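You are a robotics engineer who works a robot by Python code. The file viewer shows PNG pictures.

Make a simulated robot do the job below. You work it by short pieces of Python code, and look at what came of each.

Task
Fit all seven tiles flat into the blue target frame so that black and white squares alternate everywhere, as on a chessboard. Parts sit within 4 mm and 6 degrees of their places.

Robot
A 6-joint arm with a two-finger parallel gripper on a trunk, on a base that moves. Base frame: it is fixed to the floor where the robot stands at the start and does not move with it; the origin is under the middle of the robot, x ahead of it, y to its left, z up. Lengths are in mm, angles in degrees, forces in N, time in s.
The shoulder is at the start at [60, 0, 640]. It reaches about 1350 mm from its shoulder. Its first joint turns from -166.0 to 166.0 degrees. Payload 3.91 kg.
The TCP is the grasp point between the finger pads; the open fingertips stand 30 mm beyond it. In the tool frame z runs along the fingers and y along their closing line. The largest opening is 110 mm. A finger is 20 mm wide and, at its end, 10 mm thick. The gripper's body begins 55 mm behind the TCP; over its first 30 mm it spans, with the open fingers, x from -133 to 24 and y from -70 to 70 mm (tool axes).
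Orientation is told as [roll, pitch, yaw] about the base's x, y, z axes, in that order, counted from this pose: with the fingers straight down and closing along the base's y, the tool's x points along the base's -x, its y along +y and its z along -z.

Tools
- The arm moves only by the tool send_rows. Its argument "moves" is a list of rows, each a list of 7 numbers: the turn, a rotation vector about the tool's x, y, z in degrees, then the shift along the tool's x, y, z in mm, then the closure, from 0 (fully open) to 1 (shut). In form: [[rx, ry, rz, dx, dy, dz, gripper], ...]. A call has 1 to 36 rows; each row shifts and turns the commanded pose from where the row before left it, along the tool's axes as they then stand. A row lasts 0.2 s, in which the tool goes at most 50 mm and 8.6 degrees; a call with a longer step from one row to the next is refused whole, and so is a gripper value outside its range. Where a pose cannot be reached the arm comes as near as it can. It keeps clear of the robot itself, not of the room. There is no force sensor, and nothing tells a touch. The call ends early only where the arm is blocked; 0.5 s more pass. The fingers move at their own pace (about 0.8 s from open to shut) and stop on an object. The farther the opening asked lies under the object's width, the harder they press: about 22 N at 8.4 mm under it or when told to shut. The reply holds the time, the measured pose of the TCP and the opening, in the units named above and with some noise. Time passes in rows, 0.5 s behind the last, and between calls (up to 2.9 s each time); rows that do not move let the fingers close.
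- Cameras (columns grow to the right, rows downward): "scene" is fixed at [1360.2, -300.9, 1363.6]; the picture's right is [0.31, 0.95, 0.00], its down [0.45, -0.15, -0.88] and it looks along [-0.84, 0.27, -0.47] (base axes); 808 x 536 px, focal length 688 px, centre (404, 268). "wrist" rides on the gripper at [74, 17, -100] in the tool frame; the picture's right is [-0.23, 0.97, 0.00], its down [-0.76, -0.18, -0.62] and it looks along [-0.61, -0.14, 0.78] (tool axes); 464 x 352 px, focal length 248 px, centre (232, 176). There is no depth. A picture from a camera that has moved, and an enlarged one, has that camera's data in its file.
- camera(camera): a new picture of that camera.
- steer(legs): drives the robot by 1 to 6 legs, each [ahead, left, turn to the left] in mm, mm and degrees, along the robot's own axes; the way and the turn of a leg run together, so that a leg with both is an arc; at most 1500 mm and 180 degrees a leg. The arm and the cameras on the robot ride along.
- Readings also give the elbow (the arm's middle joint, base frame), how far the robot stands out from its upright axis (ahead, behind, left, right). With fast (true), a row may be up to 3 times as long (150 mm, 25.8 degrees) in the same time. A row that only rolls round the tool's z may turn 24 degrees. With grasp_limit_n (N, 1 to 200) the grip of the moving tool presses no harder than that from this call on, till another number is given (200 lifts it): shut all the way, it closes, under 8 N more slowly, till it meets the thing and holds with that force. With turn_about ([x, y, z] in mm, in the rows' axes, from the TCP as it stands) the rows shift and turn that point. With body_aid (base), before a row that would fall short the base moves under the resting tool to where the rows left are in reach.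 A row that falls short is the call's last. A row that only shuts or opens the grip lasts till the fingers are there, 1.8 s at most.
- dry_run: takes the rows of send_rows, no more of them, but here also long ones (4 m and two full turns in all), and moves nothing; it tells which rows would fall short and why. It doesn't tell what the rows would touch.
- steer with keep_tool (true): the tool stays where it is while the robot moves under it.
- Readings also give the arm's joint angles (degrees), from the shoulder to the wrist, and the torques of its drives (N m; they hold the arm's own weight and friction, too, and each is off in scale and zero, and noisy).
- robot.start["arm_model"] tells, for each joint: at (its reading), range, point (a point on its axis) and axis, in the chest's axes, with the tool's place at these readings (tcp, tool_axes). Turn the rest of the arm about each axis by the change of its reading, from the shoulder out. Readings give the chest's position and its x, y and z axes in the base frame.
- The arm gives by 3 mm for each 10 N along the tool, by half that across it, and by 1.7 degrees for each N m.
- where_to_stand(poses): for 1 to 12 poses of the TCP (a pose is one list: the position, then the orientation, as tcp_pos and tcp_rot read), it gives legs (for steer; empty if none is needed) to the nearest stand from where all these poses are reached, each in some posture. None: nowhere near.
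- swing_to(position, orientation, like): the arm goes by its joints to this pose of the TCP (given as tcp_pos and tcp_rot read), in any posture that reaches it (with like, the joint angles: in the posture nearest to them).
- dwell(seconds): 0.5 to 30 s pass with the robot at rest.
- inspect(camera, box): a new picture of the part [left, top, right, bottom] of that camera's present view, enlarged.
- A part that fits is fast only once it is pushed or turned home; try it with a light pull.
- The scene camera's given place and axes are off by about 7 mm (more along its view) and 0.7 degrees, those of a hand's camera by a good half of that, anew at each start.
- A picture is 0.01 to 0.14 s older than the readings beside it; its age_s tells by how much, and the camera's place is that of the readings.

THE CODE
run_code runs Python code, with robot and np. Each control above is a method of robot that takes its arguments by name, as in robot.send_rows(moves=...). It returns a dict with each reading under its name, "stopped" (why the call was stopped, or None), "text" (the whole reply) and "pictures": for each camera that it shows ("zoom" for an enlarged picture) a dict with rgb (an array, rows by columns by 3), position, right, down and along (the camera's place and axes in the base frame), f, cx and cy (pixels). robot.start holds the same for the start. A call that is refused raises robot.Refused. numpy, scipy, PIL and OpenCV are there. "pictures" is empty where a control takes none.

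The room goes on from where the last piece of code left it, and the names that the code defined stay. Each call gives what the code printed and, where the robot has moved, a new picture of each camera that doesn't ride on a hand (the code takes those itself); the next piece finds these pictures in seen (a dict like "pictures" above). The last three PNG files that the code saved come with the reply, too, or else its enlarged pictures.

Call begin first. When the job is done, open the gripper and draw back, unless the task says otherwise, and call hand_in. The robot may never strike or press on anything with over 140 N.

Request:
begin()

```text
The code runs in /workdir/runs/start0.
t: 0.0
tcp_pos: [532.1, 265.0, 1184.3]
tcp_rot: [0.0, 0.0, 0.0]
opening: 109.9
joint angles: [-29.3, -3.4, 0.0, 81.7, 0.0, 101.6, 29.3]
joint torques: [-0.52, -19.21, -2.06, -20.97, 0.07, -0.28, 0.0]
elbow: [69.0, 5.7, 1234.1]
robot x, y, heading: [-2.7, -1.3, -0.1]
stands out: [667.0, 305.0, 334.0, 305.0]
chest position: [61.8, 0.4, 640.0]
chest axes: [[1.0, 0.0, -0.0024], [0.0, 1.0, -0.0008], [0.0024, 0.0008, 1.0]]
at 0 s; pictures: scene
```

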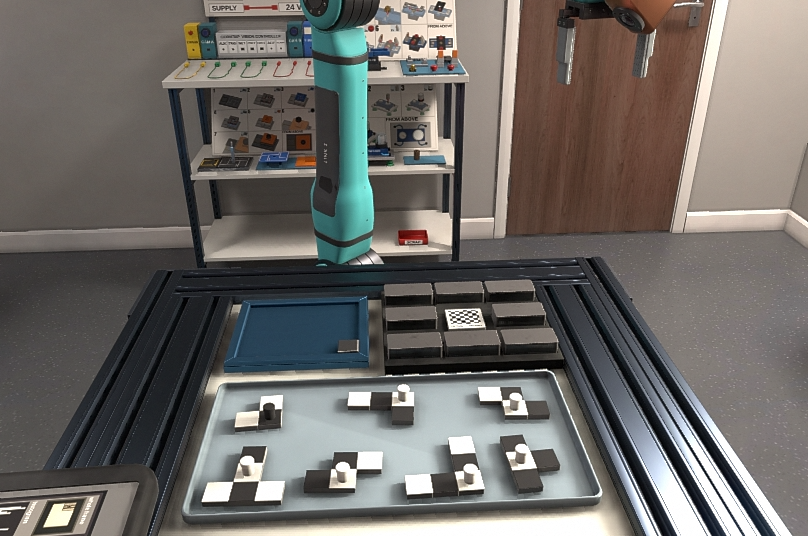

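```python
print(robot.start.keys())
for k,v in robot.start.items():
    if k not in('pictures',): print(k, v)
p=robot.start['pictures']['scene']
print({k:v for k,v in p.items() if k!='rgb'})
from PIL import Image
r=robot.inspect(camera='scene',box=[180,360,620,536]); Image.fromarray(r['pictures']['zoom']['rgb']).save('a.png')
print({k:v for k,v in r['pictures']['zoom'].items() if k!='rgb'}, r['pictures']['zoom']['rgb'].shape)
r=robot.inspect(camera='scene',box=[210,270,390,390]); Image.fromarray(r['pictures']['zoom']['rgb']).save('b.png')
r=robot.inspect(camera='scene',box=[380,265,570,390]); Image.fromarray(r['pictures']['zoom']['rgb']).save('c.png')
```

```text
dict_keys(['stopped', 'text', 't', 'tcp_pos', 'tcp_rot', 'opening', 'joint angles', 'joint torques', 'elbow', 'robot x, y, heading', 'stands out', 'chest position', 'chest axes', 'pictures', 'arm_model'])
stopped None
text t: 0.0
tcp_pos: [532.1, 265.0, 1184.3]
tcp_rot: [0.0, 0.0, 0.0]
opening: 109.9
joint angles: [-29.3, -3.4, 0.0, 81.7, 0.0, 101.6, 29.3]
joint torques: [-0.52, -19.21, -2.06, -20.97, 0.07, -0.28, 0.0]
elbow: [69.0, 5.7, 1234.1]
robot x, y, heading: [-2.7, -1.3, -0.1]
stands out: [667.0, 305.0, 334.0, 305.0]
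chest position: [61.8, 0.4, 640.0]
chest axes: [[1.0, 0.0, -0.0024], [0.0, 1.0, -0.0008], [0.0024, 0.0008, 1.0]]
t 0.0
tcp_pos [532.1, 265.0, 1184.3]
tcp_rot [0.0, 0.0, 0.0]
opening 109.9
joint angles [-29.3, -3.4, 0.0, 81.7, 0.0, 101.6, 29.3]
joint torques [-0.52, -19.21, -2.06, -20.97, 0.07, -0.28, 0.0]
elbow [69.0, 5.7, 1234.1]
robot x, y, heading [-2.7, -1.3, -0.1]
stands out [667.0, 305.0, 334.0, 305.0]
chest position [61.8, 0.4, 640.0]
chest axes [[1.0, 0.0, -0.0024], [0.0, 1.0, -0.0008], [0.0024, 0.0008, 1.0]]
arm_model {'at': [-29.32, -3.37, 0.0, 81.66, -0.01, 101.62, 29.33], 'range': [[-164.0, 164.0], [-84.0, 118.0], [0.0, 0.0], [2.0, 147.0], [-164.0, 164.0], [-115.0, 115.0], [-172.0, 172.0]], 'point': [[-1.2, -0.4, -149.3], [-1.6, -0.5, 0.7], [-11.1, -5.8, 178.2], [6.8, 4.5, 595.2], [147.9, 83.8, 676.4], [465.4, 262.2, 753.0], [465.6, 262.3, 683.0]], 'axis': [[0.0024, 0.0008, -1.0], [-0.4897, 0.8719, -0.0005], [0.0, 0.0, 0.0], [-0.4897, 0.8719, -0.0005], [0.8532, 0.4794, 0.2056], [-0.4897, 0.8719, -0.0006], [0.004, 0.0016, -1.0]], 'slides': [False, False, False, False, False, False, False], 'tcp': [466.2, 262.5, 548.0], 'tool_axes': [[-1.0, 0.0002, -0.004], [0.0002, 1.0, 0.0016], [0.004, 0.0016, -1.0]]}
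{'position': array([1360.2, -300.9, 1363.6]), 'right': array([0.3098, 0.9508, 0.    ]), 'down': array([ 0.4469, -0.1456, -0.8826]), 'along': array([-0.8392,  0.2735, -0.4701]), 'f': 687.5, 'cx': 404.0, 'cy': 268.0, 'age_s': 0.099}
{'position': array([1360.2, -300.9, 1363.6]), 'right': array([0.3098, 0.9508, 0.    ]), 'down': array([ 0.4469, -0.1456, -0.8826]), 'along': array([-0.8392,  0.2735, -0.4701]), 'f': 1262.5, 'cx': 411.3, 'cy': 43.9, 'age_s': 0.099} (536, 808, 3)
at 0 s; pictures: a.png, b.png, c.png
```

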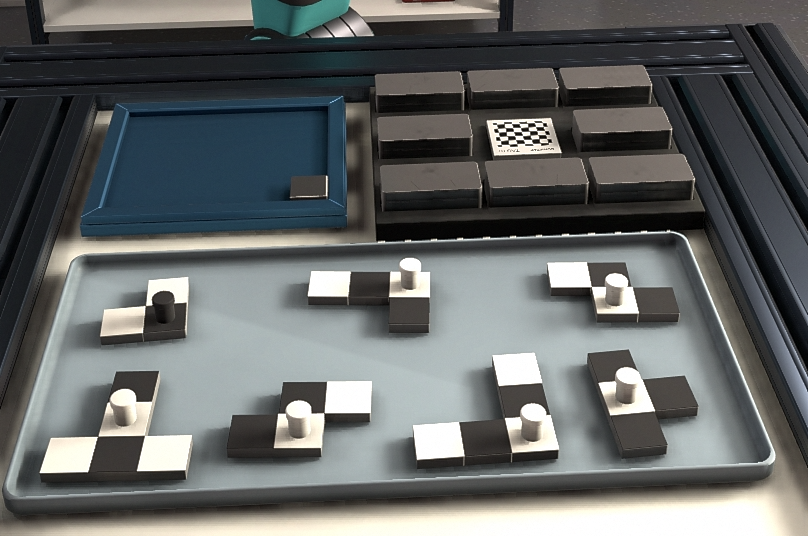

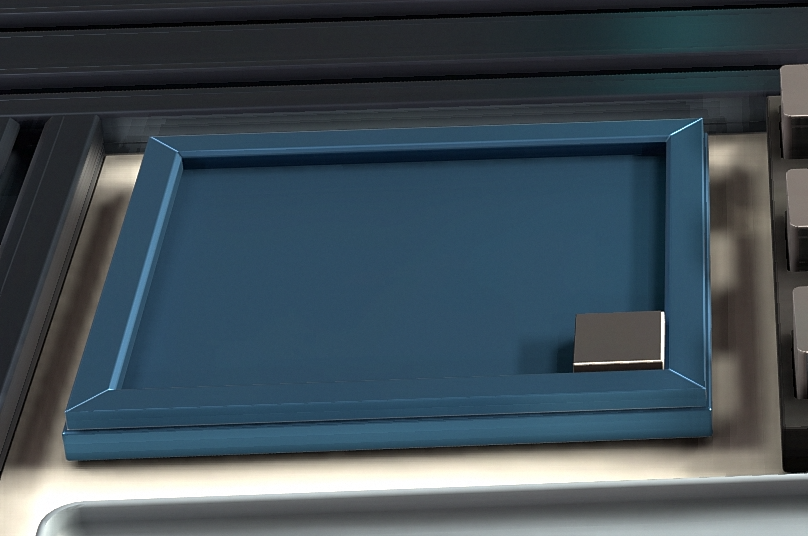

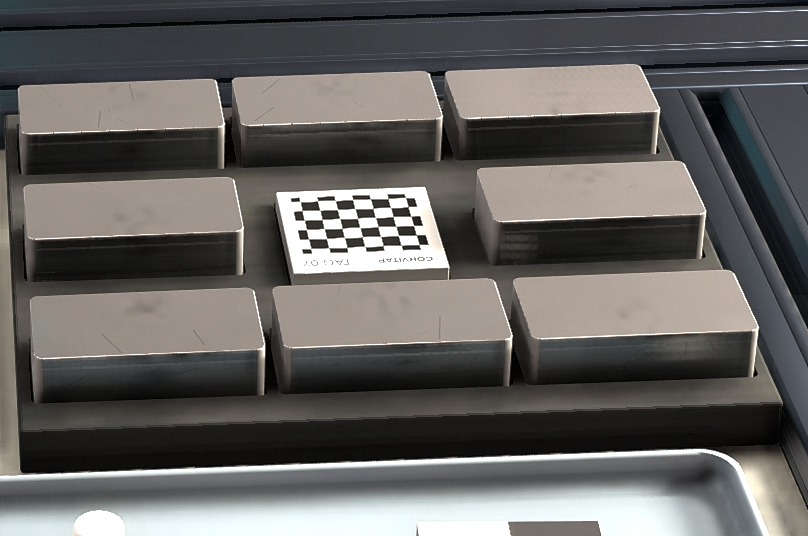

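```python
r=robot.camera(camera='wrist'); p=r['pictures']['wrist']
print({k:v for k,v in p.items() if k!='rgb'}); print(r['text'])
Image.fromarray(p['rgb']).resize((928,704),Image.LANCZOS).save('a.png')
S=robot.start['pictures']['scene']
def ray(p,u,v):
    d=np.array(p['along'])+np.array(p['right'])*(u-p['cx'])/p['f']+np.array(p['down'])*(v-p['cy'])/p['f']
    return np.array(p['position'],float),d/np.linalg.norm(d)
def hit(p,u,v,z):
    o,d=ray(p,u,v); return o+d*(z-o[2])/d[2]
for z in (700,800,900):
    print(z,[hit(S,u,v,z).round() for u,v in [(235,297),(368,295),(368,362),(225,366),(185,515),(600,495)]])
```

```text
{'position': array([ 459.8,  281.9, 1284.4]), 'right': array([ 2.288e-01,  9.735e-01, -6.000e-04]), 'down': array([ 0.7628, -0.1789,  0.6214]), 'along': array([ 0.6048, -0.1427, -0.7835]), 'f': 248.4, 'cx': 232.0, 'cy': 176.0, 'age_s': 0.05}
taken
700 [array([ 188., -257.,  700.]), array([259., -14., 700.]), array([468., -72., 700.]), array([ 407., -295.,  700.]), array([ 705., -370.,  700.]), array([834., 132., 700.])]
800 [array([ 364., -264.,  800.]), array([425., -57., 800.]), array([ 602., -106.,  800.]), array([ 550., -296.,  800.]), array([ 804., -359.,  800.]), array([914.,  67., 800.])]
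900 [array([ 541., -270.,  900.]), array([ 591., -101.,  900.]), array([ 737., -141.,  900.]), array([ 694., -297.,  900.]), array([ 902., -349.,  900.]), array([993.,   1., 900.])]
at 0 s; pictures: a.png
```

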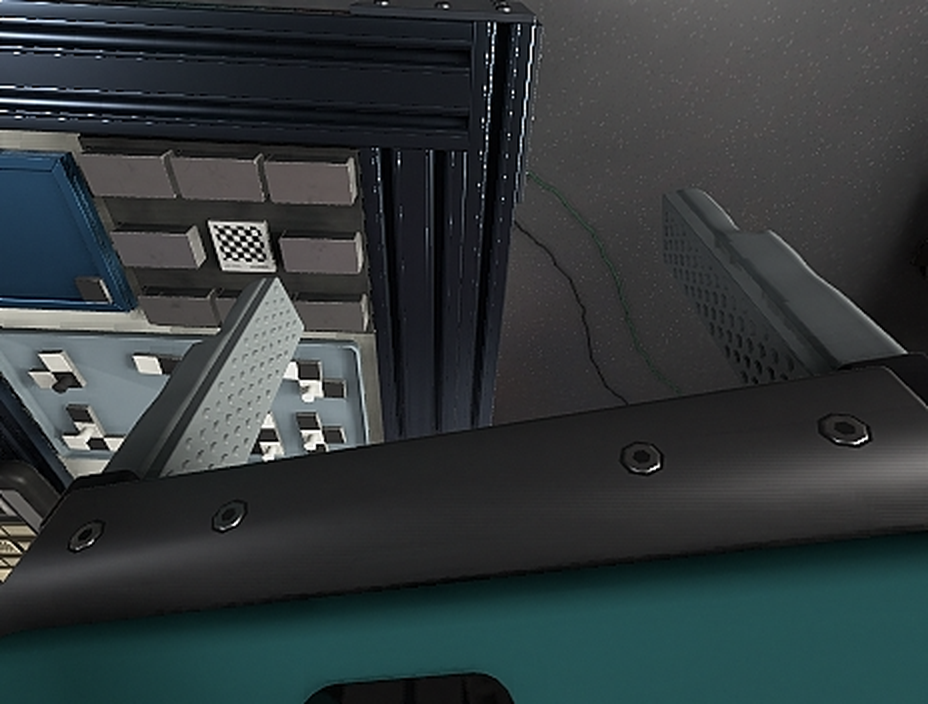

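```python
def tri(obs):
    A=np.zeros((3,3));b=np.zeros(3)
    for p,u,v in obs:
        o,d=ray(p,u,v);M=np.eye(3)-np.outer(d,d);A+=M;b+=M@o
    x=np.linalg.solve(A,b)
    return x,[float(np.linalg.norm(np.cross(x-ray(p,u,v)[0],ray(p,u,v)[1]))) for p,u,v in obs]
W0=p
print(tri([(W0,120.5,122),(S,464.5,318)]))
print(tri([(W0,46,145),(S,348,345)]))
```

```text
(array([617.3323025 ,  29.09042984, 854.58227198]), [0.31889871891444205, 0.3188987189143367])
(array([ 629.3346144 , -140.80789042,  854.26633013]), [1.4941756082092117, 1.4941756082090831])
at 0 s; pictures: none, as the robot has not moved
```

```python
from scipy.spatial.transform import Rotation as Rot
import cv2
R0=np.diag([-1.,1,-1])
def Rof(rpy): return Rot.from_euler('xyz',rpy,degrees=True).as_matrix()@R0
def rpyof(R): return Rot.from_matrix(R@R0).as_euler('xyz',degrees=True)
st={'pos':np.array(robot.start['tcp_pos'],float),'rot':np.array(robot.start['tcp_rot'],float),'g':0.0}
def upd(r):
    st['pos']=np.array(r['tcp_pos'],float);st['rot']=np.array(r['tcp_rot'],float);st['r']=r
    if r['stopped']: print('STOPPED',r['stopped'])
    return r
def rows_to(p0,Ra,p1,Rb,g,step=40,astep=8,nmin=1):
    rv=Rot.from_matrix(Ra.T@Rb).as_rotvec(degrees=True)
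    n=max(nmin,int(np.ceil(np.linalg.norm(p1-p0)/step)),int(np.ceil(np.linalg.norm(rv)/astep)))
    rows=[];R=Ra.copy();dR=Rot.from_rotvec(rv/n,degrees=True).as_matrix()
    for i in range(n):
        d=R.T@((p1-p0)/n)
        rows.append([*map(float,rv/n),*map(float,d),float(g)]);R=R@dR
    return rows
def go(pos,rpy=None,g=None,step=40,astep=8,dry=False,verbose=True,**kw):
    if g is None: g=st['g']
    if rpy is None: rpy=st['rot']
    rows=rows_to(st['pos'],Rof(st['rot']),np.array(pos,float),Rof(rpy),g,step,astep)
    if dry: return robot.dry_run(moves=rows)['text']
    st['g']=g
    while rows:
        r=upd(robot.send_rows(moves=rows[:36],**kw));rows=rows[36:]
        if r['stopped']: break
    if verbose: print('at',r['tcp_pos'],r['tcp_rot'],'open',r['opening'],'J',r['joint angles'])
    return r
def wrist(name=None,scale=2):
    p=robot.camera(camera='wrist')['pictures']['wrist']
    if name: Image.fromarray(p['rgb']).resize((464*scale,352*scale),Image.LANCZOS).save(name)
    return p
def zoom(cam,box,name=None):
    p=robot.inspect(camera=cam,box=[int(b) for b in box])['pictures']['zoom']
    if name: Image.fromarray(p['rgb']).save(name)
    return p
def proj(p,X):
    d=np.atleast_2d(X)-np.array(p['position']);z=d@np.array(p['along'])
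    return np.stack([p['cx']+p['f']*(d@np.array(p['right']))/z,p['cy']+p['f']*(d@np.array(p['down']))/z],-1)
print(go([540,-215,1080],[0,0,0],dry=True))
r=go([540,-215,1080],[0,0,0]);print(r['text'])
W1=wrist('a.png')
```

```text
every row is in reach
at [541.7, -213.5, 1081.3] [0.0, 0.1, 0.0] open 109.9 J [24.0, -6.8, 0.0, 95.9, 0.0, 90.8, -24.0]
t: 3.9
tcp_pos: [541.7, -213.5, 1081.3]
tcp_rot: [0.0, 0.1, 0.0]
opening: 109.9
joint angles: [24.0, -6.8, 0.0, 95.9, 0.0, 90.8, -24.0]
joint torques: [-0.73, -17.16, -1.8, -22.21, 0.13, -0.22, 0.08]
elbow: [36.8, 11.4, 1236.1]
joints allow a turn about the tool's z of: [190.0, -140.0]
robot x, y, heading: [-2.7, -1.3, -0.1]
stands out: [675.0, 305.0, 305.0, 305.0]
chest position: [61.1, -0.8, 639.3]
chest axes: [[1.0, -0.0001, -0.0023], [0.0001, 1.0, 0.0006], [0.0023, -0.0006, 1.0]]
at 4 s; pictures: scene, a.png
```

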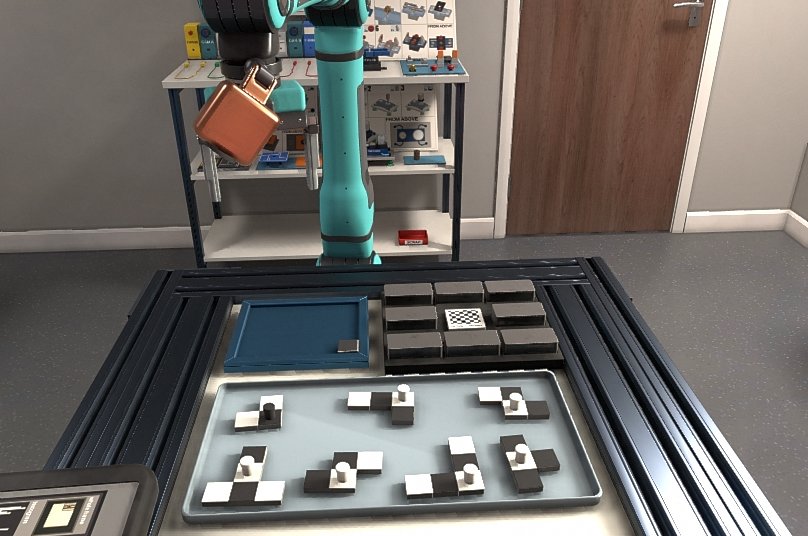

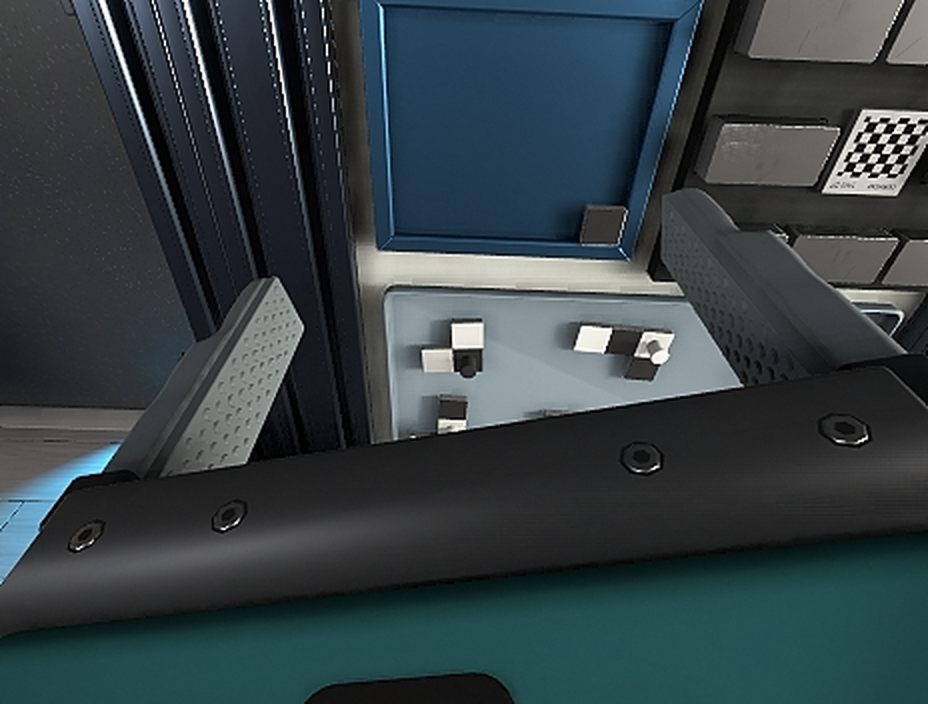

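```python
import time
t=time.time()
for i in range(5):
    p=wrist(); print(p['position'],p['along'],p['right'])
print(time.time()-t)
z=zoom('wrist',[170,0,370,150],'a.png');print({k:v for k,v in z.items() if k!='rgb'},z['rgb'].shape)
z=zoom('wrist',[270,85,330,135],'b.png')
z=zoom('wrist',[195,145,345,205],'c.png')
for i in range(4):
    r=robot.dwell(seconds=0.5);print(r['tcp_pos'],r['tcp_rot'],r['robot x, y, heading'],r['chest position'])
```

```text
[ 467.3 -196.  1181.2] [ 0.6066 -0.142  -0.7823] [ 2.272e-01  9.739e-01 -6.000e-04]
[ 467.3 -196.  1181.2] [ 0.6066 -0.142  -0.7823] [ 2.272e-01  9.739e-01 -6.000e-04]
[ 467.3 -196.  1181.2] [ 0.6066 -0.142  -0.7823] [ 2.272e-01  9.739e-01 -6.000e-04]
[ 467.3 -196.  1181.2] [ 0.6066 -0.142  -0.7823] [ 2.272e-01  9.739e-01 -6.000e-04]
[ 467.3 -196.  1181.2] [ 0.6066 -0.142  -0.7823] [ 2.272e-01  9.739e-01 -6.000e-04]
1.8509445190429688
{'position': array([ 467.3, -196. , 1181.2]), 'right': array([ 2.272e-01,  9.739e-01, -6.000e-04]), 'down': array([ 0.7619, -0.1773,  0.623 ]), 'along': array([ 0.6066, -0.142 , -0.7823]), 'f': 576.3, 'cx': 143.8, 'cy': 408.3, 'age_s': 0.05} (352, 464, 3)
[541.7, -213.4, 1081.3] [0.0, 0.1, 0.0] [-2.7, -1.3, -0.1] [61.1, -0.8, 639.3]
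[541.8, -213.4, 1081.3] [0.0, 0.1, 0.0] [-2.7, -1.3, -0.1] [61.1, -0.8, 639.3]
[541.7, -213.4, 1081.3] [0.0, 0.1, 0.0] [-2.7, -1.3, -0.1] [61.1, -0.8, 639.3]
[541.7, -213.4, 1081.3] [0.0, 0.1, 0.0] [-2.7, -1.3, -0.1] [61.1, -0.8, 639.3]
at 6 s; pictures: scene, a.png, b.png, c.png
```

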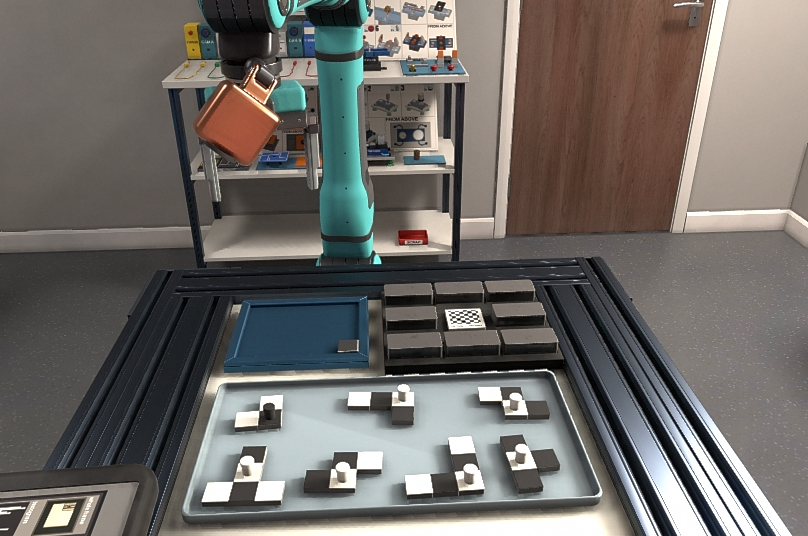

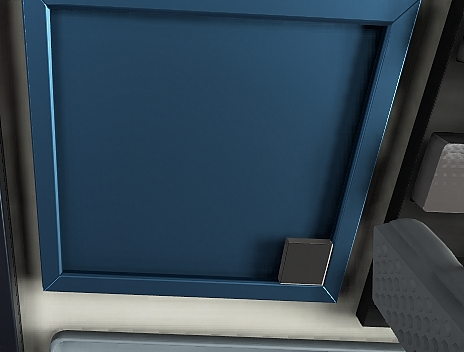

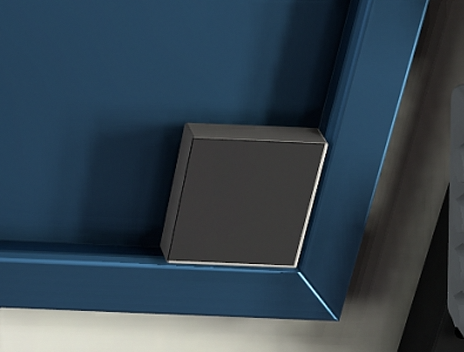

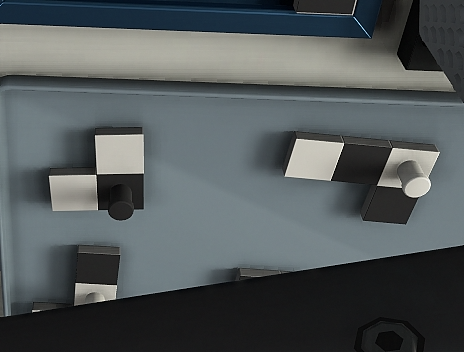

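```python
CAM_T=np.array([74,17,-100.])
def lookpose(X,yaw,h,back=0.3,side=-0.07,pitch=0,roll=0):
    # TCP pose with camera h above X; X seen at tool direction (-back, side, 1)
    R=Rot.from_euler('z',yaw,degrees=True).as_matrix()@Rof([roll,pitch,0])
    d=R@np.array([-back,side,1.]);d=d/-d[2]*h
    cam=np.array(X,float)-d
    return cam-R@CAM_T, rpyof(R)
def zoomat(cam,X,half,name=None,p=None):
    if p is None: p=robot.camera(camera=cam)['pictures'][cam]
    H,W=p['rgb'].shape[:2]
    u,v=proj(p,X)[0]
    hw=half*W/H
    l=np.clip(u-hw,0,W-2*hw);t=np.clip(v-half,0,H-2*half)
    return zoom(cam,[round(l),round(t),round(l+2*hw),round(t+2*half)],name)
TAG=np.array([617.3,29,854.6])
pos,rpy=lookpose(TAG,0,230);print(pos,rpy)
go([pos[0],pos[1],1080],rpy);go(pos,rpy)
p=wrist('a.png');z=zoomat('wrist',TAG,40,'b.png',p)
```

```text
[622.3  28.1 984.6] [0. 0. 0.]
at [618.8, 29.2, 1074.9] [0.0, 0.1, 0.0] open 109.9 J [-3.0, -3.6, 0.0, 93.5, 0.0, 90.0, 3.0]
at [624.6, 22.9, 988.3] [0.0, 0.1, 0.0] open 109.9 J [-2.4, -3.1, 0.0, 102.0, 0.0, 81.1, 2.4]
at 10 s; pictures: scene, a.png, b.png
```

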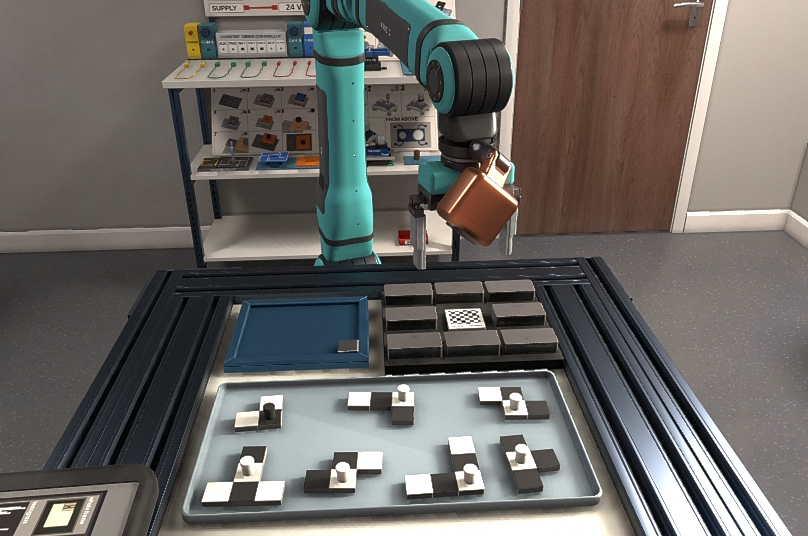

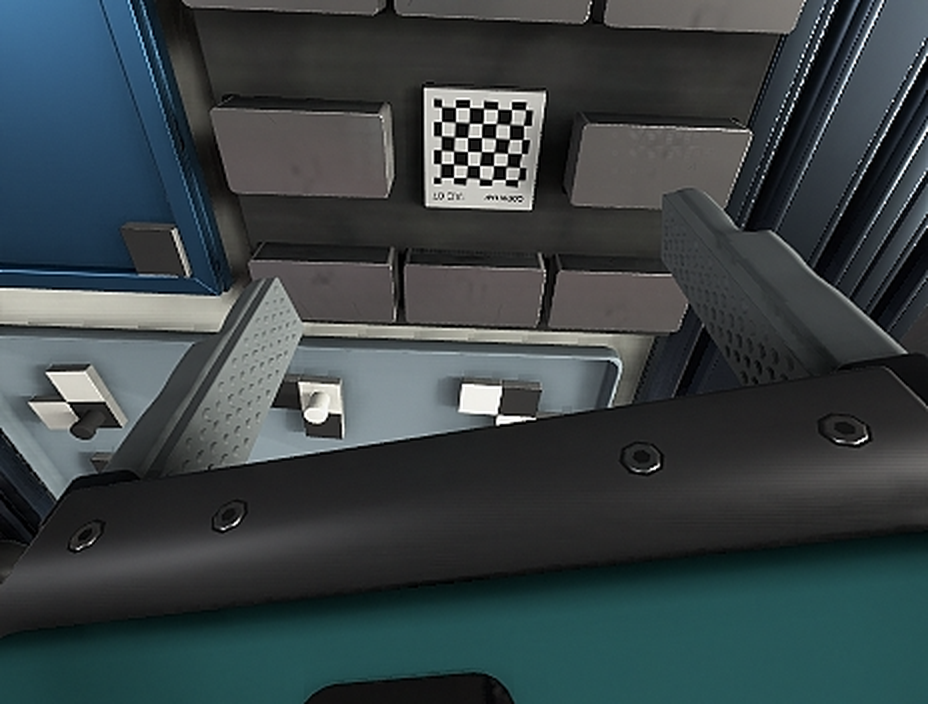

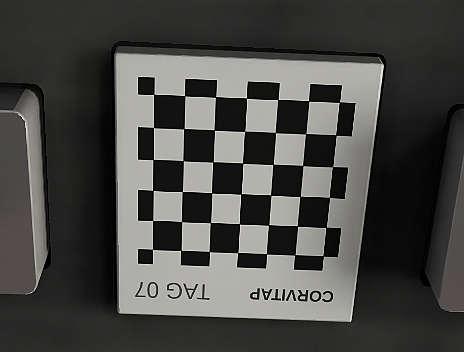

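```python
print(st['r']['text'])
for i in range(2):
    r=upd(robot.dwell(seconds=1));print(r['t'],r['tcp_pos'],r['tcp_rot'],r['chest position'],r['chest axes'])
r=upd(robot.send_rows(moves=[[0,0,0,0,0,0,0]]*2));print(r['t'],r['tcp_pos'],r['tcp_rot'])
r=upd(robot.send_rows(moves=[[0,0,0,0,0,-10,0]]*2));print(r['t'],r['tcp_pos'],r['tcp_rot'])
r=upd(robot.dwell(seconds=1));print(r['t'],r['tcp_pos'],r['tcp_rot'])
r=upd(robot.send_rows(moves=[[0,0,0,0,10,0,0]]*2));print(r['t'],r['tcp_pos'],r['tcp_rot'])
r=upd(robot.dwell(seconds=1));print(r['t'],r['tcp_pos'],r['tcp_rot'])
r=upd(robot.send_rows(moves=[[0,0,0,0,-10,10,0]]*2));print(r['t'],r['tcp_pos'],r['tcp_rot'])
r=upd(robot.dwell(seconds=1));print(r['t'],r['tcp_pos'],r['tcp_rot'])
```

```text
t: 9.5
tcp_pos: [624.6, 22.9, 988.3]
tcp_rot: [0.0, 0.1, 0.0]
opening: 109.9
joint angles: [-2.4, -3.1, 0.0, 102.0, 0.0, 81.1, 2.4]
joint torques: [-0.91, -20.18, -2.19, -21.88, 0.1, -0.27, 0.06]
elbow: [74.8, -0.5, 1233.6]
joints allow a turn about the tool's z of: [170.0, -170.0]
robot x, y, heading: [-2.7, -1.3, -0.1]
stands out: [759.0, 305.0, 305.0, 305.0]
chest position: [61.4, -0.4, 639.3]
chest axes: [[1.0, 0.0, -0.0027], [0.0, 1.0, -0.0001], [0.0027, 0.0001, 1.0]]
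10.5 [624.7, 23.3, 987.9] [0.0, 0.1, 0.0] [61.4, -0.4, 639.3] [[1.0, 0.0, -0.0028], [0.0, 1.0, -0.0001], [0.0028, 0.0001, 1.0]]
11.5 [624.7, 23.3, 987.9] [0.0, 0.1, 0.0] [61.4, -0.3, 639.3] [[1.0, 0.0, -0.0028], [0.0, 1.0, -0.0001], [0.0028, 0.0001, 1.0]]
12.0 [624.7, 23.3, 987.9] [0.0, 0.1, 0.0]
12.9 [621.7, 23.6, 1008.6] [0.0, 0.1, 0.0]
13.9 [621.8, 23.6, 1008.7] [0.0, 0.1, 0.0]
14.8 [622.2, 43.9, 1007.8] [-0.1, 0.1, 0.0]
15.8 [622.2, 43.9, 1007.8] [0.0, 0.1, 0.0]
16.8 [621.1, 24.0, 988.4] [0.0, 0.1, 0.0]
17.8 [620.9, 24.0, 988.5] [0.0, 0.1, 0.0]
at 18 s; pictures: scene
```

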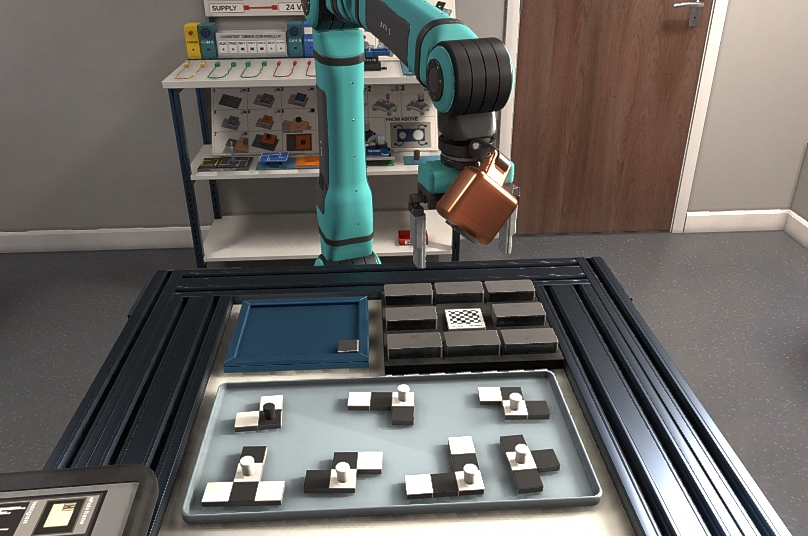

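```python
def corners(z):
    g=cv2.cvtColor(z['rgb'],cv2.COLOR_RGB2GRAY)
    ok,c=cv2.findChessboardCornersSB(g,(7,6),flags=cv2.CALIB_CB_ACCURACY|cv2.CALIB_CB_EXHAUSTIVE)
    if not ok:
        ok,c=cv2.findChessboardCorners(g,(7,6))
        if ok: c=cv2.cornerSubPix(g,c,(5,5),(-1,-1),(3,50,0.001))
    return c.reshape(-1,2) if ok else None
cal=[]
def calview(yaw,h,back=0.3,side=-0.07,pitch=0,roll=0):
    pos,rpy=lookpose(TAG,yaw,h,back,side,pitch,roll)
    assert pos[2]>940,pos
    go(pos,rpy,verbose=False); r=upd(robot.dwell(seconds=0.7))
    p=wrist(); z=zoomat('wrist',TAG,max(30,40*230/h),None,p)
    c=corners(z)
    print(np.round(pos,1),np.round(rpy,1),'->',r['tcp_pos'],r['tcp_rot'],c is not None)
    cal.append(dict(z=z,c=c,r=r,p=p))
for a in [(0,230),(0,200,0.5,-0.12),(0,300,0.25,0.3),(0,300,0.25,-0.45),(45,230),(90,230),(90,300,0.6,-0.1),(130,230),(45,260,0.3,0.2)]:
    calview(*a)
Image.fromarray(np.vstack([np.hstack([cal[i*3+j]['z']['rgb'] for j in range(3)]) for i in range(3)])).save('a.png')
```

```text
[622.3  28.1 984.6] [0. 0. 0.] -> [623.1, 28.9, 985.1] [0.0, 0.1, 0.0] True
[591.3  36.  954.6] [0. 0. 0.] -> [593.5, 35.7, 955.1] [-0.3, -0.2, 0.0] True
[ 616.3  -78.  1054.6] [0. 0. 0.] -> [615.3, -76.8, 1051.0] [0.3, -0.3, 0.0] True
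[ 616.3  147.  1054.6] [0. 0. 0.] -> [616.7, 145.5, 1058.6] [-0.1, 0.3, 0.0] True
[621.5  31.9 984.6] [ 0.  0. 45.] -> [621.7, 30.0, 983.3] [0.3, -0.1, 45.0] True
[618.2  34.  984.6] [ 0.  0. 90.] -> [617.3, 35.3, 983.6] [-0.2, 0.0, 89.7] True
[ 604.3  -77.  1054.6] [ 0.  0. 90.] -> [606.2, -76.4, 1053.1] [0.0, 0.2, 90.3] True
[614.8  33.4 984.6] [  0.   0. 130.] -> [615.1, 31.9, 989.6] [0.0, 0.3, 129.8] True
[ 663.3  -22.6 1014.6] [ 0.  0. 45.] -> [662.9, -21.2, 1010.7] [0.4, 0.0, 45.2] True
at 38 s; pictures: scene, a.png
```

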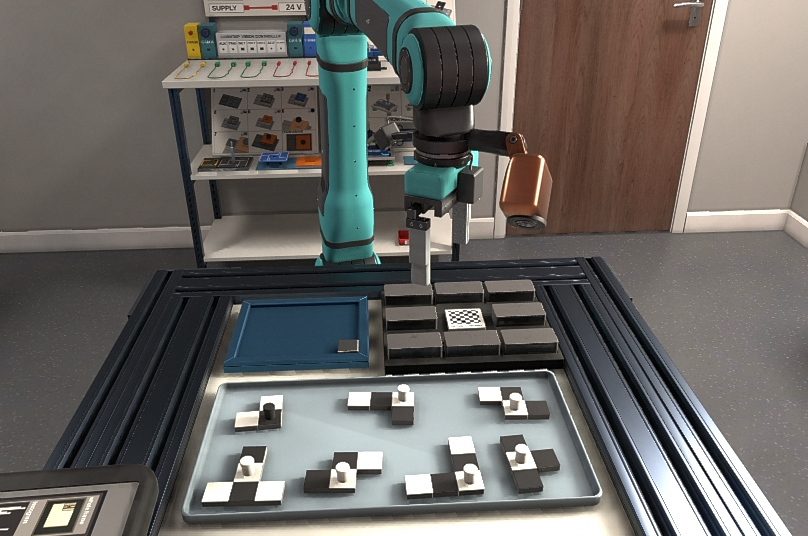

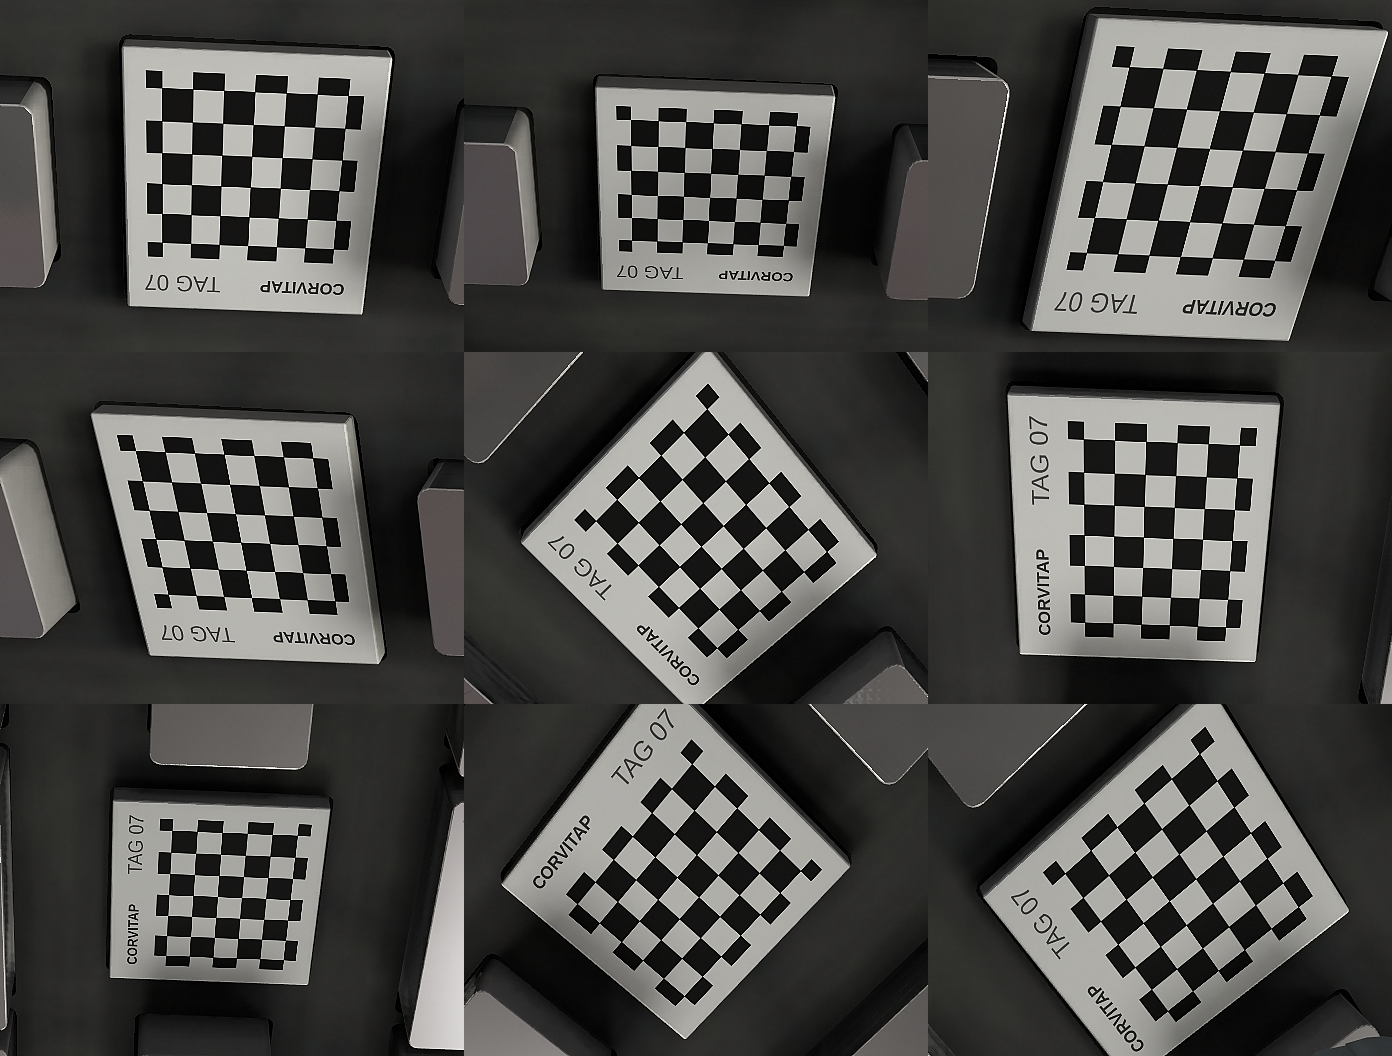

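```python
for a in [(0,250),(-45,230),(-90,230),(-90,300,0.6,-0.1),(-130,230),(-60,280,0.3,-0.07,12,0),(-15,280,0.3,-0.07,-12,0),(-15,280,0.3,-0.07,0,12),(-15,280,0.3,-0.07,0,-12),(-15,400,0.3,-0.07)]:
    calview(*a)
from scipy.optimize import least_squares
def camRt(p):
    R=np.stack([p['right'],p['down'],p['along']],1).astype(float)
    U,_,Vt=np.linalg.svd(R);return U@Vt,np.array(p['position'],float)
def fix(p,x):
    R,t=camRt(p);t2=t+R@x[3:6];R2=R@Rot.from_rotvec(x[:3],degrees=True).as_matrix()
    q=dict(p);q.update(position=t2,right=R2[:,0],down=R2[:,1],along=R2[:,2],f=p['f']*(1+x[6] if len(x)>6 else 1));return q
G=np.array([[i-3,j-2.5,0] for j in range(6) for i in range(7)],float)
def tagpts(y): return (Rot.from_rotvec(y[3:6],degrees=True).as_matrix()@(G*y[6]).T).T+y[:3]
y0=np.r_[TAG,0,0,74,6.]
# initial: order the corners by nearest
for c in cal:
    if c['c'] is None: continue
    P=np.array([hit(c['z'],u+.5,v+.5,TAG[2]) for u,v in c['c']]);P-=P.mean(0)
    Q=tagpts(y0)-TAG
    s=np.linalg.norm(P[0]-P[6])/6;Q*=s/6
    idx=[np.argmin(np.linalg.norm(P-q,axis=1)) for q in Q]
    assert len(set(idx))==42
    c['o']=c['c'][idx]+.5
print(s)
def res(v,usef=False):
    x=np.r_[v[:6],v[13] if usef else 0];out=[]
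    for c in cal:
        if c['c'] is None: continue
        q=fix(c['z'],x);X=tagpts(v[6:13])
        dep=(X-q['position'])@q['along']
        out.append(((proj(q,X)-c['o'])*dep[:,None]/q['f']).ravel())
    return np.concatenate(out)
for usef in (False,True):
    s=least_squares(res,np.r_[np.zeros(6),y0,0],args=(usef,))
    print(s.x.round(3),np.sqrt((s.fun**2).mean()))
    print(s.fun.reshape(-1,42,2).mean(1).round(2).tolist())
    print(s.fun.reshape(-1,42,2).std(1).round(3).max())
```

```text
[ 616.3   29.5 1004.6] [0. 0. 0.] -> [616.8, 30.0, 1004.9] [0.2, 0.1, -0.1] True
[620.2  24.8 984.6] [  0.   0. -45.] -> [619.3, 23.9, 984.7] [0.1, -0.2, -44.9] True
[616.4  24.  984.6] [  0.   0. -90.] -> [617.3, 23.6, 983.4] [0.2, -0.2, -89.8] True
[ 630.3  135.  1054.6] [  0.   0. -90.] -> [631.5, 137.8, 1056.1] [-0.2, -0.2, -90.3] True
[613.4  25.7 984.6] [   0.    0. -130.] -> [611.3, 24.8, 984.6] [0.0, 0.1, -129.9] True
[ 633.2    5.2 1021.4] [  0.  12. -60.] -> [633.8, 4.1, 1020.9] [0.0, 12.3, -60.0] True
[ 560.4   48.8 1052.2] [  0. -12. -15.] -> [559.7, 46.5, 1050.5] [0.1, -12.0, -15.2] True
[ 597.9   -2.2 1033.3] [ 12.   0. -15.] -> [600.0, -0.3, 1035.2] [11.9, 0.1, -14.8] True
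[ 615.7   73.8 1040.3] [-12.   0. -15.] -> [618.0, 75.8, 1039.3] [-12.4, -0.4, -15.0] True
[ 575.7   51.5 1154.6] [  0.   0. -15.] -> [571.9, 48.5, 1154.3] [0.4, 0.1, -14.9] True
6.006339633929186
[ 4.80000e-02 -5.20000e-02 -1.60000e-01 -4.21000e-01  4.89300e+00
 -4.64000e-01  6.18568e+02  3.17560e+01  8.67174e+02  1.75000e-01
  1.06000e-01  7.47940e+01  5.85400e+00  0.00000e+00] 0.5138691533067267
[[-0.23, 0.48], [0.27, -0.39], [-0.41, 0.57], [-0.47, -0.19], [-0.59, 0.2], [0.42, 0.53], [1.03, 0.2], [-0.14, -0.05], [0.63, -0.06], [-0.04, 0.21], [-0.54, 0.91], [-1.0, 0.01], [-0.1, -0.48], [1.03, -1.51], [-0.09, 0.17], [0.12, -0.21], [0.22, -0.65], [0.04, 0.07], [-0.16, 0.22]]
0.07
[-1.65000e-01 -4.50000e-02 -1.72000e-01 -4.27000e-01  3.86400e+00
  2.51200e+00  6.18549e+02  3.17480e+01  8.67136e+02  1.39000e-01
  7.40000e-02  7.48160e+01  5.84500e+00 -1.30000e-02] 0.510047468739061
[[-0.23, 0.45], [0.25, -0.28], [-0.32, 0.51], [-0.34, -0.17], [-0.58, 0.18], [0.43, 0.52], [0.97, 0.08], [-0.13, -0.04], [0.74, -0.09], [-0.05, 0.21], [-0.55, 0.89], [-1.01, 0.0], [-0.19, -0.56], [1.02, -1.52], [-0.1, 0.2], [0.09, -0.17], [0.19, -0.63], [0.03, 0.09], [-0.21, 0.34]]
0.1
at 62 s; pictures: scene, 106_zoom.png, 110_zoom.png, 114_zoom.png
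```

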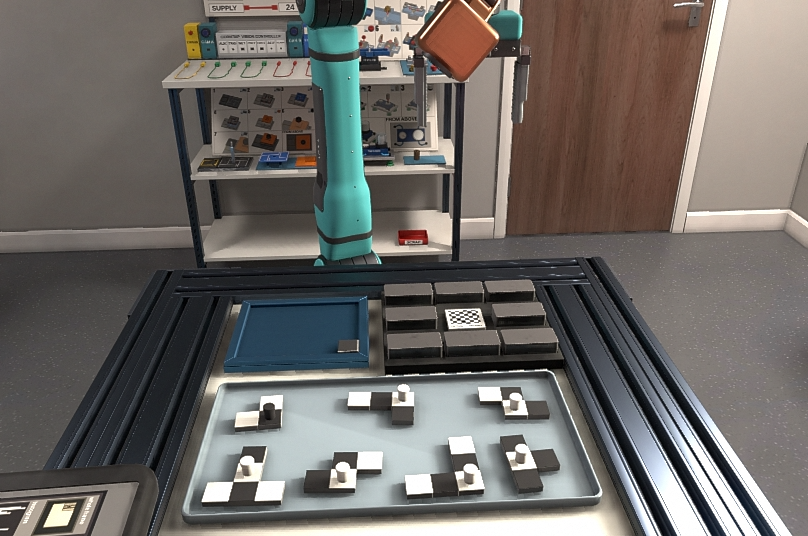

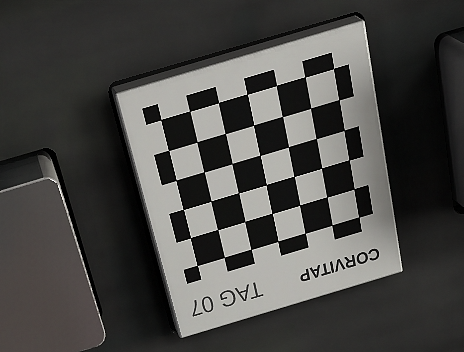

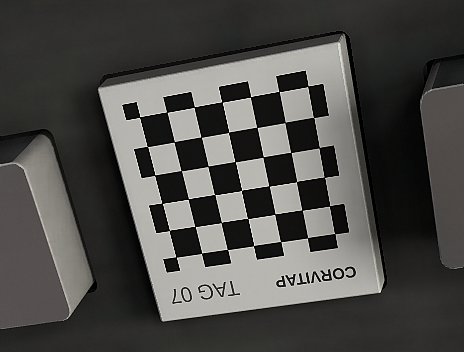

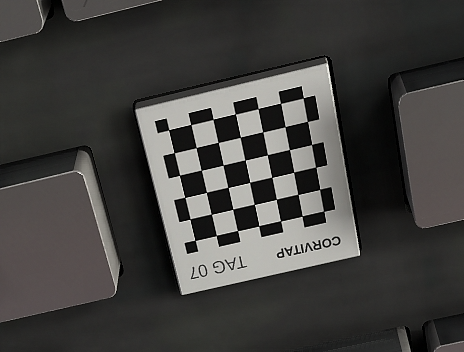

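```python
s=least_squares(res,np.r_[np.zeros(6),y0,0],args=(False,));XC=s.x[:6].copy()
def F(p): return fix(p,XC)
FR=np.array([570,-205,860.])
fv=[]
for a in [(-15,300,0.33,-0.05),(75,300,0.33,-0.05),(-105,300,0.33,-0.05)]:
    pos,rpy=lookpose(FR,*a);go(pos,rpy);upd(robot.dwell(seconds=.7))
    p=wrist();z=zoomat('wrist',FR,85,None,p);fv.append((F(p),F(z)))
Image.fromarray(np.hstack([f[1]['rgb'] for f in fv])).save('a.png')
def ortho(p,c,yaw,z,half,sc=4,interp=cv2.INTER_CUBIC):
    # picture right = +v (yaw+90), picture down = +u (yaw)
    hu,hv=(half,half) if np.isscalar(half) else half
    a=np.radians(yaw);eu=np.array([np.cos(a),np.sin(a),0]);ev=np.array([-np.sin(a),np.cos(a),0])
    U,V=np.meshgrid((np.arange(int(2*hu*sc))+.5)/sc-hu,(np.arange(int(2*hv*sc))+.5)/sc-hv,indexing='ij')
    X=np.array([c[0],c[1],z])+U[...,None]*eu+V[...,None]*ev
    uv=(proj(p,X.reshape(-1,3))-.5).reshape(*U.shape,2).astype(np.float32)
    return cv2.remap(p['rgb'],uv[...,0],uv[...,1],interp)
Image.fromarray(np.hstack([ortho(f[1],FR,-15.2,862,110,2.5) for f in fv])).save('b.png')
```

```text
at [545.2, -200.7, 1063.7] [0.2, 0.2, -14.9] open 109.9 J [22.5, -6.8, 0.0, 97.9, 0.1, 89.1, -7.6]
at [564.9, -230.2, 1058.0] [-0.1, 0.3, 74.9] open 109.9 J [24.5, -4.2, 0.0, 95.8, -0.2, 88.2, -99.3]
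at [574.0, -180.3, 1059.6] [0.3, 0.0, -104.9] open 109.9 J [19.3, -5.3, 0.0, 96.7, -0.1, 88.0, 85.5]
at 74 s; pictures: scene, a.png, b.png
```

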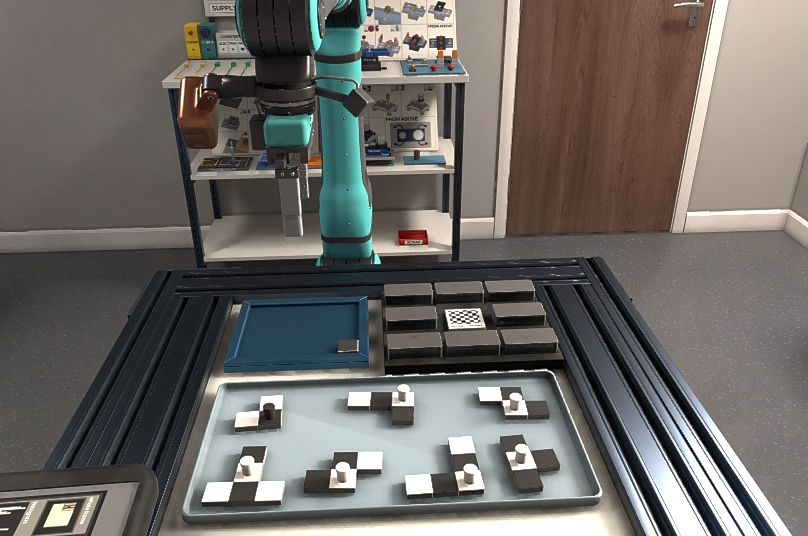

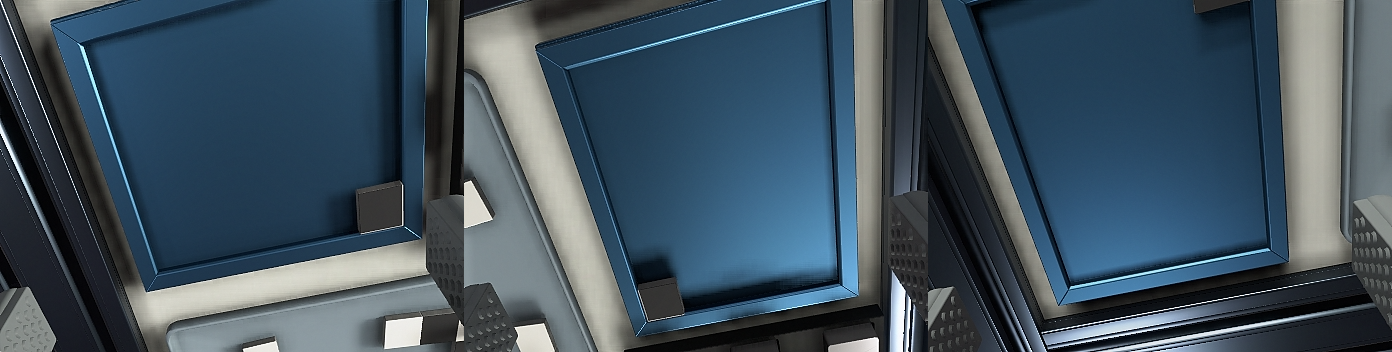

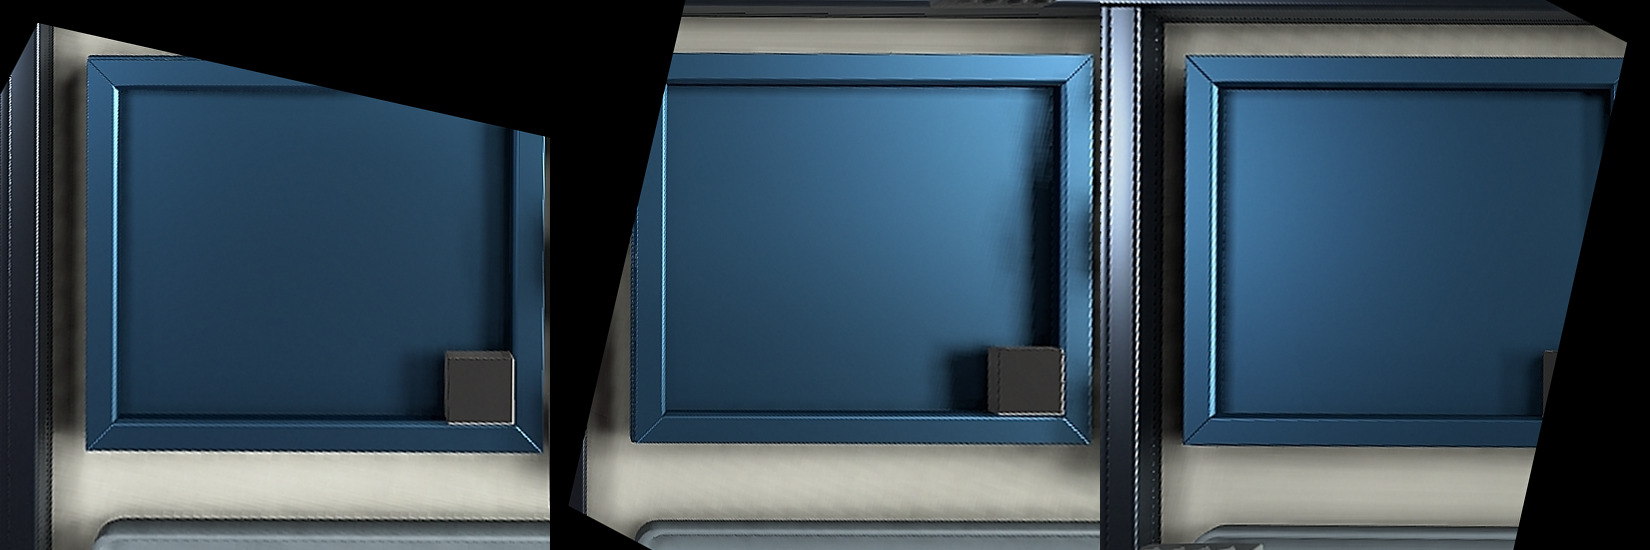

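```python
def hires(box=None,X=None,sc=4,cam='wrist',margin=4,fixit=True):
    p=robot.camera(camera=cam)['pictures'][cam];H,W=p['rgb'].shape[:2]
    if X is not None:
        uv=proj(F(p) if cam=='wrist' else p,np.array(X));box=[*(uv.min(0)-margin),*(uv.max(0)+margin)]
    box=[max(0,int(box[0])),max(0,int(box[1])),min(W,int(box[2])+1),min(H,int(box[3])+1)]
    big=cv2.resize(p['rgb'],(W*sc,H*sc),interpolation=cv2.INTER_CUBIC)
    bw,bh=int(W/sc),int(H/sc)
    nx=max(1,int(np.ceil((box[2]-box[0]-2)/(bw-2))));ny=max(1,int(np.ceil((box[3]-box[1]-2)/(bh-2))))
    f=p['f']*sc;cx=p['cx']*sc;cy=p['cy']*sc
    ls=np.linspace(box[0],box[2]-bw,nx) if nx>1 else [(box[0]+box[2]-bw)/2]
    ts=np.linspace(box[1],box[3]-bh,ny) if ny>1 else [(box[1]+box[3]-bh)/2]
    for l in ls:
        for t in ts:
            l_=int(np.clip(round(l),0,W-bw));t_=int(np.clip(round(t),0,H-bh))
            z=zoom(cam,[l_,t_,l_+bw,t_+bh]);k=f/z['f']
            M=np.array([[k,0,cx-k*z['cx']+.5*k-.5],[0,k,cy-k*z['cy']+.5*k-.5]])
            w=cv2.warpAffine(z['rgb'],M,(W*sc,H*sc),flags=cv2.INTER_CUBIC)
            m=np.zeros((H,W),np.uint8);m[2:-2,2:-2]=255
            m=cv2.warpAffine(m,M,(W*sc,H*sc),flags=cv2.INTER_NEAREST)>0
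            big[m]=w[m]
    q=dict(p);q.update(rgb=big,f=f,cx=cx,cy=cy,box=[b*sc for b in box])
    q['raw']={k:q[k] for k in('position','right','down','along','f','cx','cy')}
    return F(q) if cam=='wrist' and fixit else q
def boxpts(c,yaw,hu,hv,z):
    a=np.radians(yaw);eu=np.array([np.cos(a),np.sin(a),0]);ev=np.array([-np.sin(a),np.cos(a),0])
    return np.array([np.array([c[0],c[1],z])+i*hu*eu+j*hv*ev for i in(-1,1) for j in(-1,1)])
def save(im,name): Image.fromarray(im).save(name)
def gam(im,g=0.6): return (255*(im/255.)**g).astype(np.uint8)
FR=np.array([563,-194,860.])
fv=[]
for a in [(-105,270,0.45,-0.08),(-15,270,0.45,-0.08),(75,270,0.45,-0.08)]:
    pos,rpy=lookpose(FR,*a);go(pos,rpy);upd(robot.dwell(seconds=.7))
    fv.append(hires(X=boxpts(FR,-15.2,85,100,860)))
for f,n in zip(fv,'abc'): save(gam(ortho(f,FR,-15.2,860,(90,105),5)),n+'.png')
```

```text
at [579.4, -148.0, 1029.9] [-0.1, -0.2, -105.1] open 109.9 J [15.8, -5.5, 0.0, 100.1, -0.2, 85.5, 89.3]
at [519.4, -177.1, 1031.2] [-0.1, 0.2, -15.0] open 109.9 J [21.1, -10.1, 0.0, 104.4, -0.1, 85.8, -6.1]
at [545.7, -238.2, 1028.5] [-0.3, -0.1, 75.2] open 109.9 J [26.3, -5.5, 0.0, 100.2, 0.1, 84.9, -101.5]
at 84 s; pictures: scene, a.png, b.png, c.png
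```

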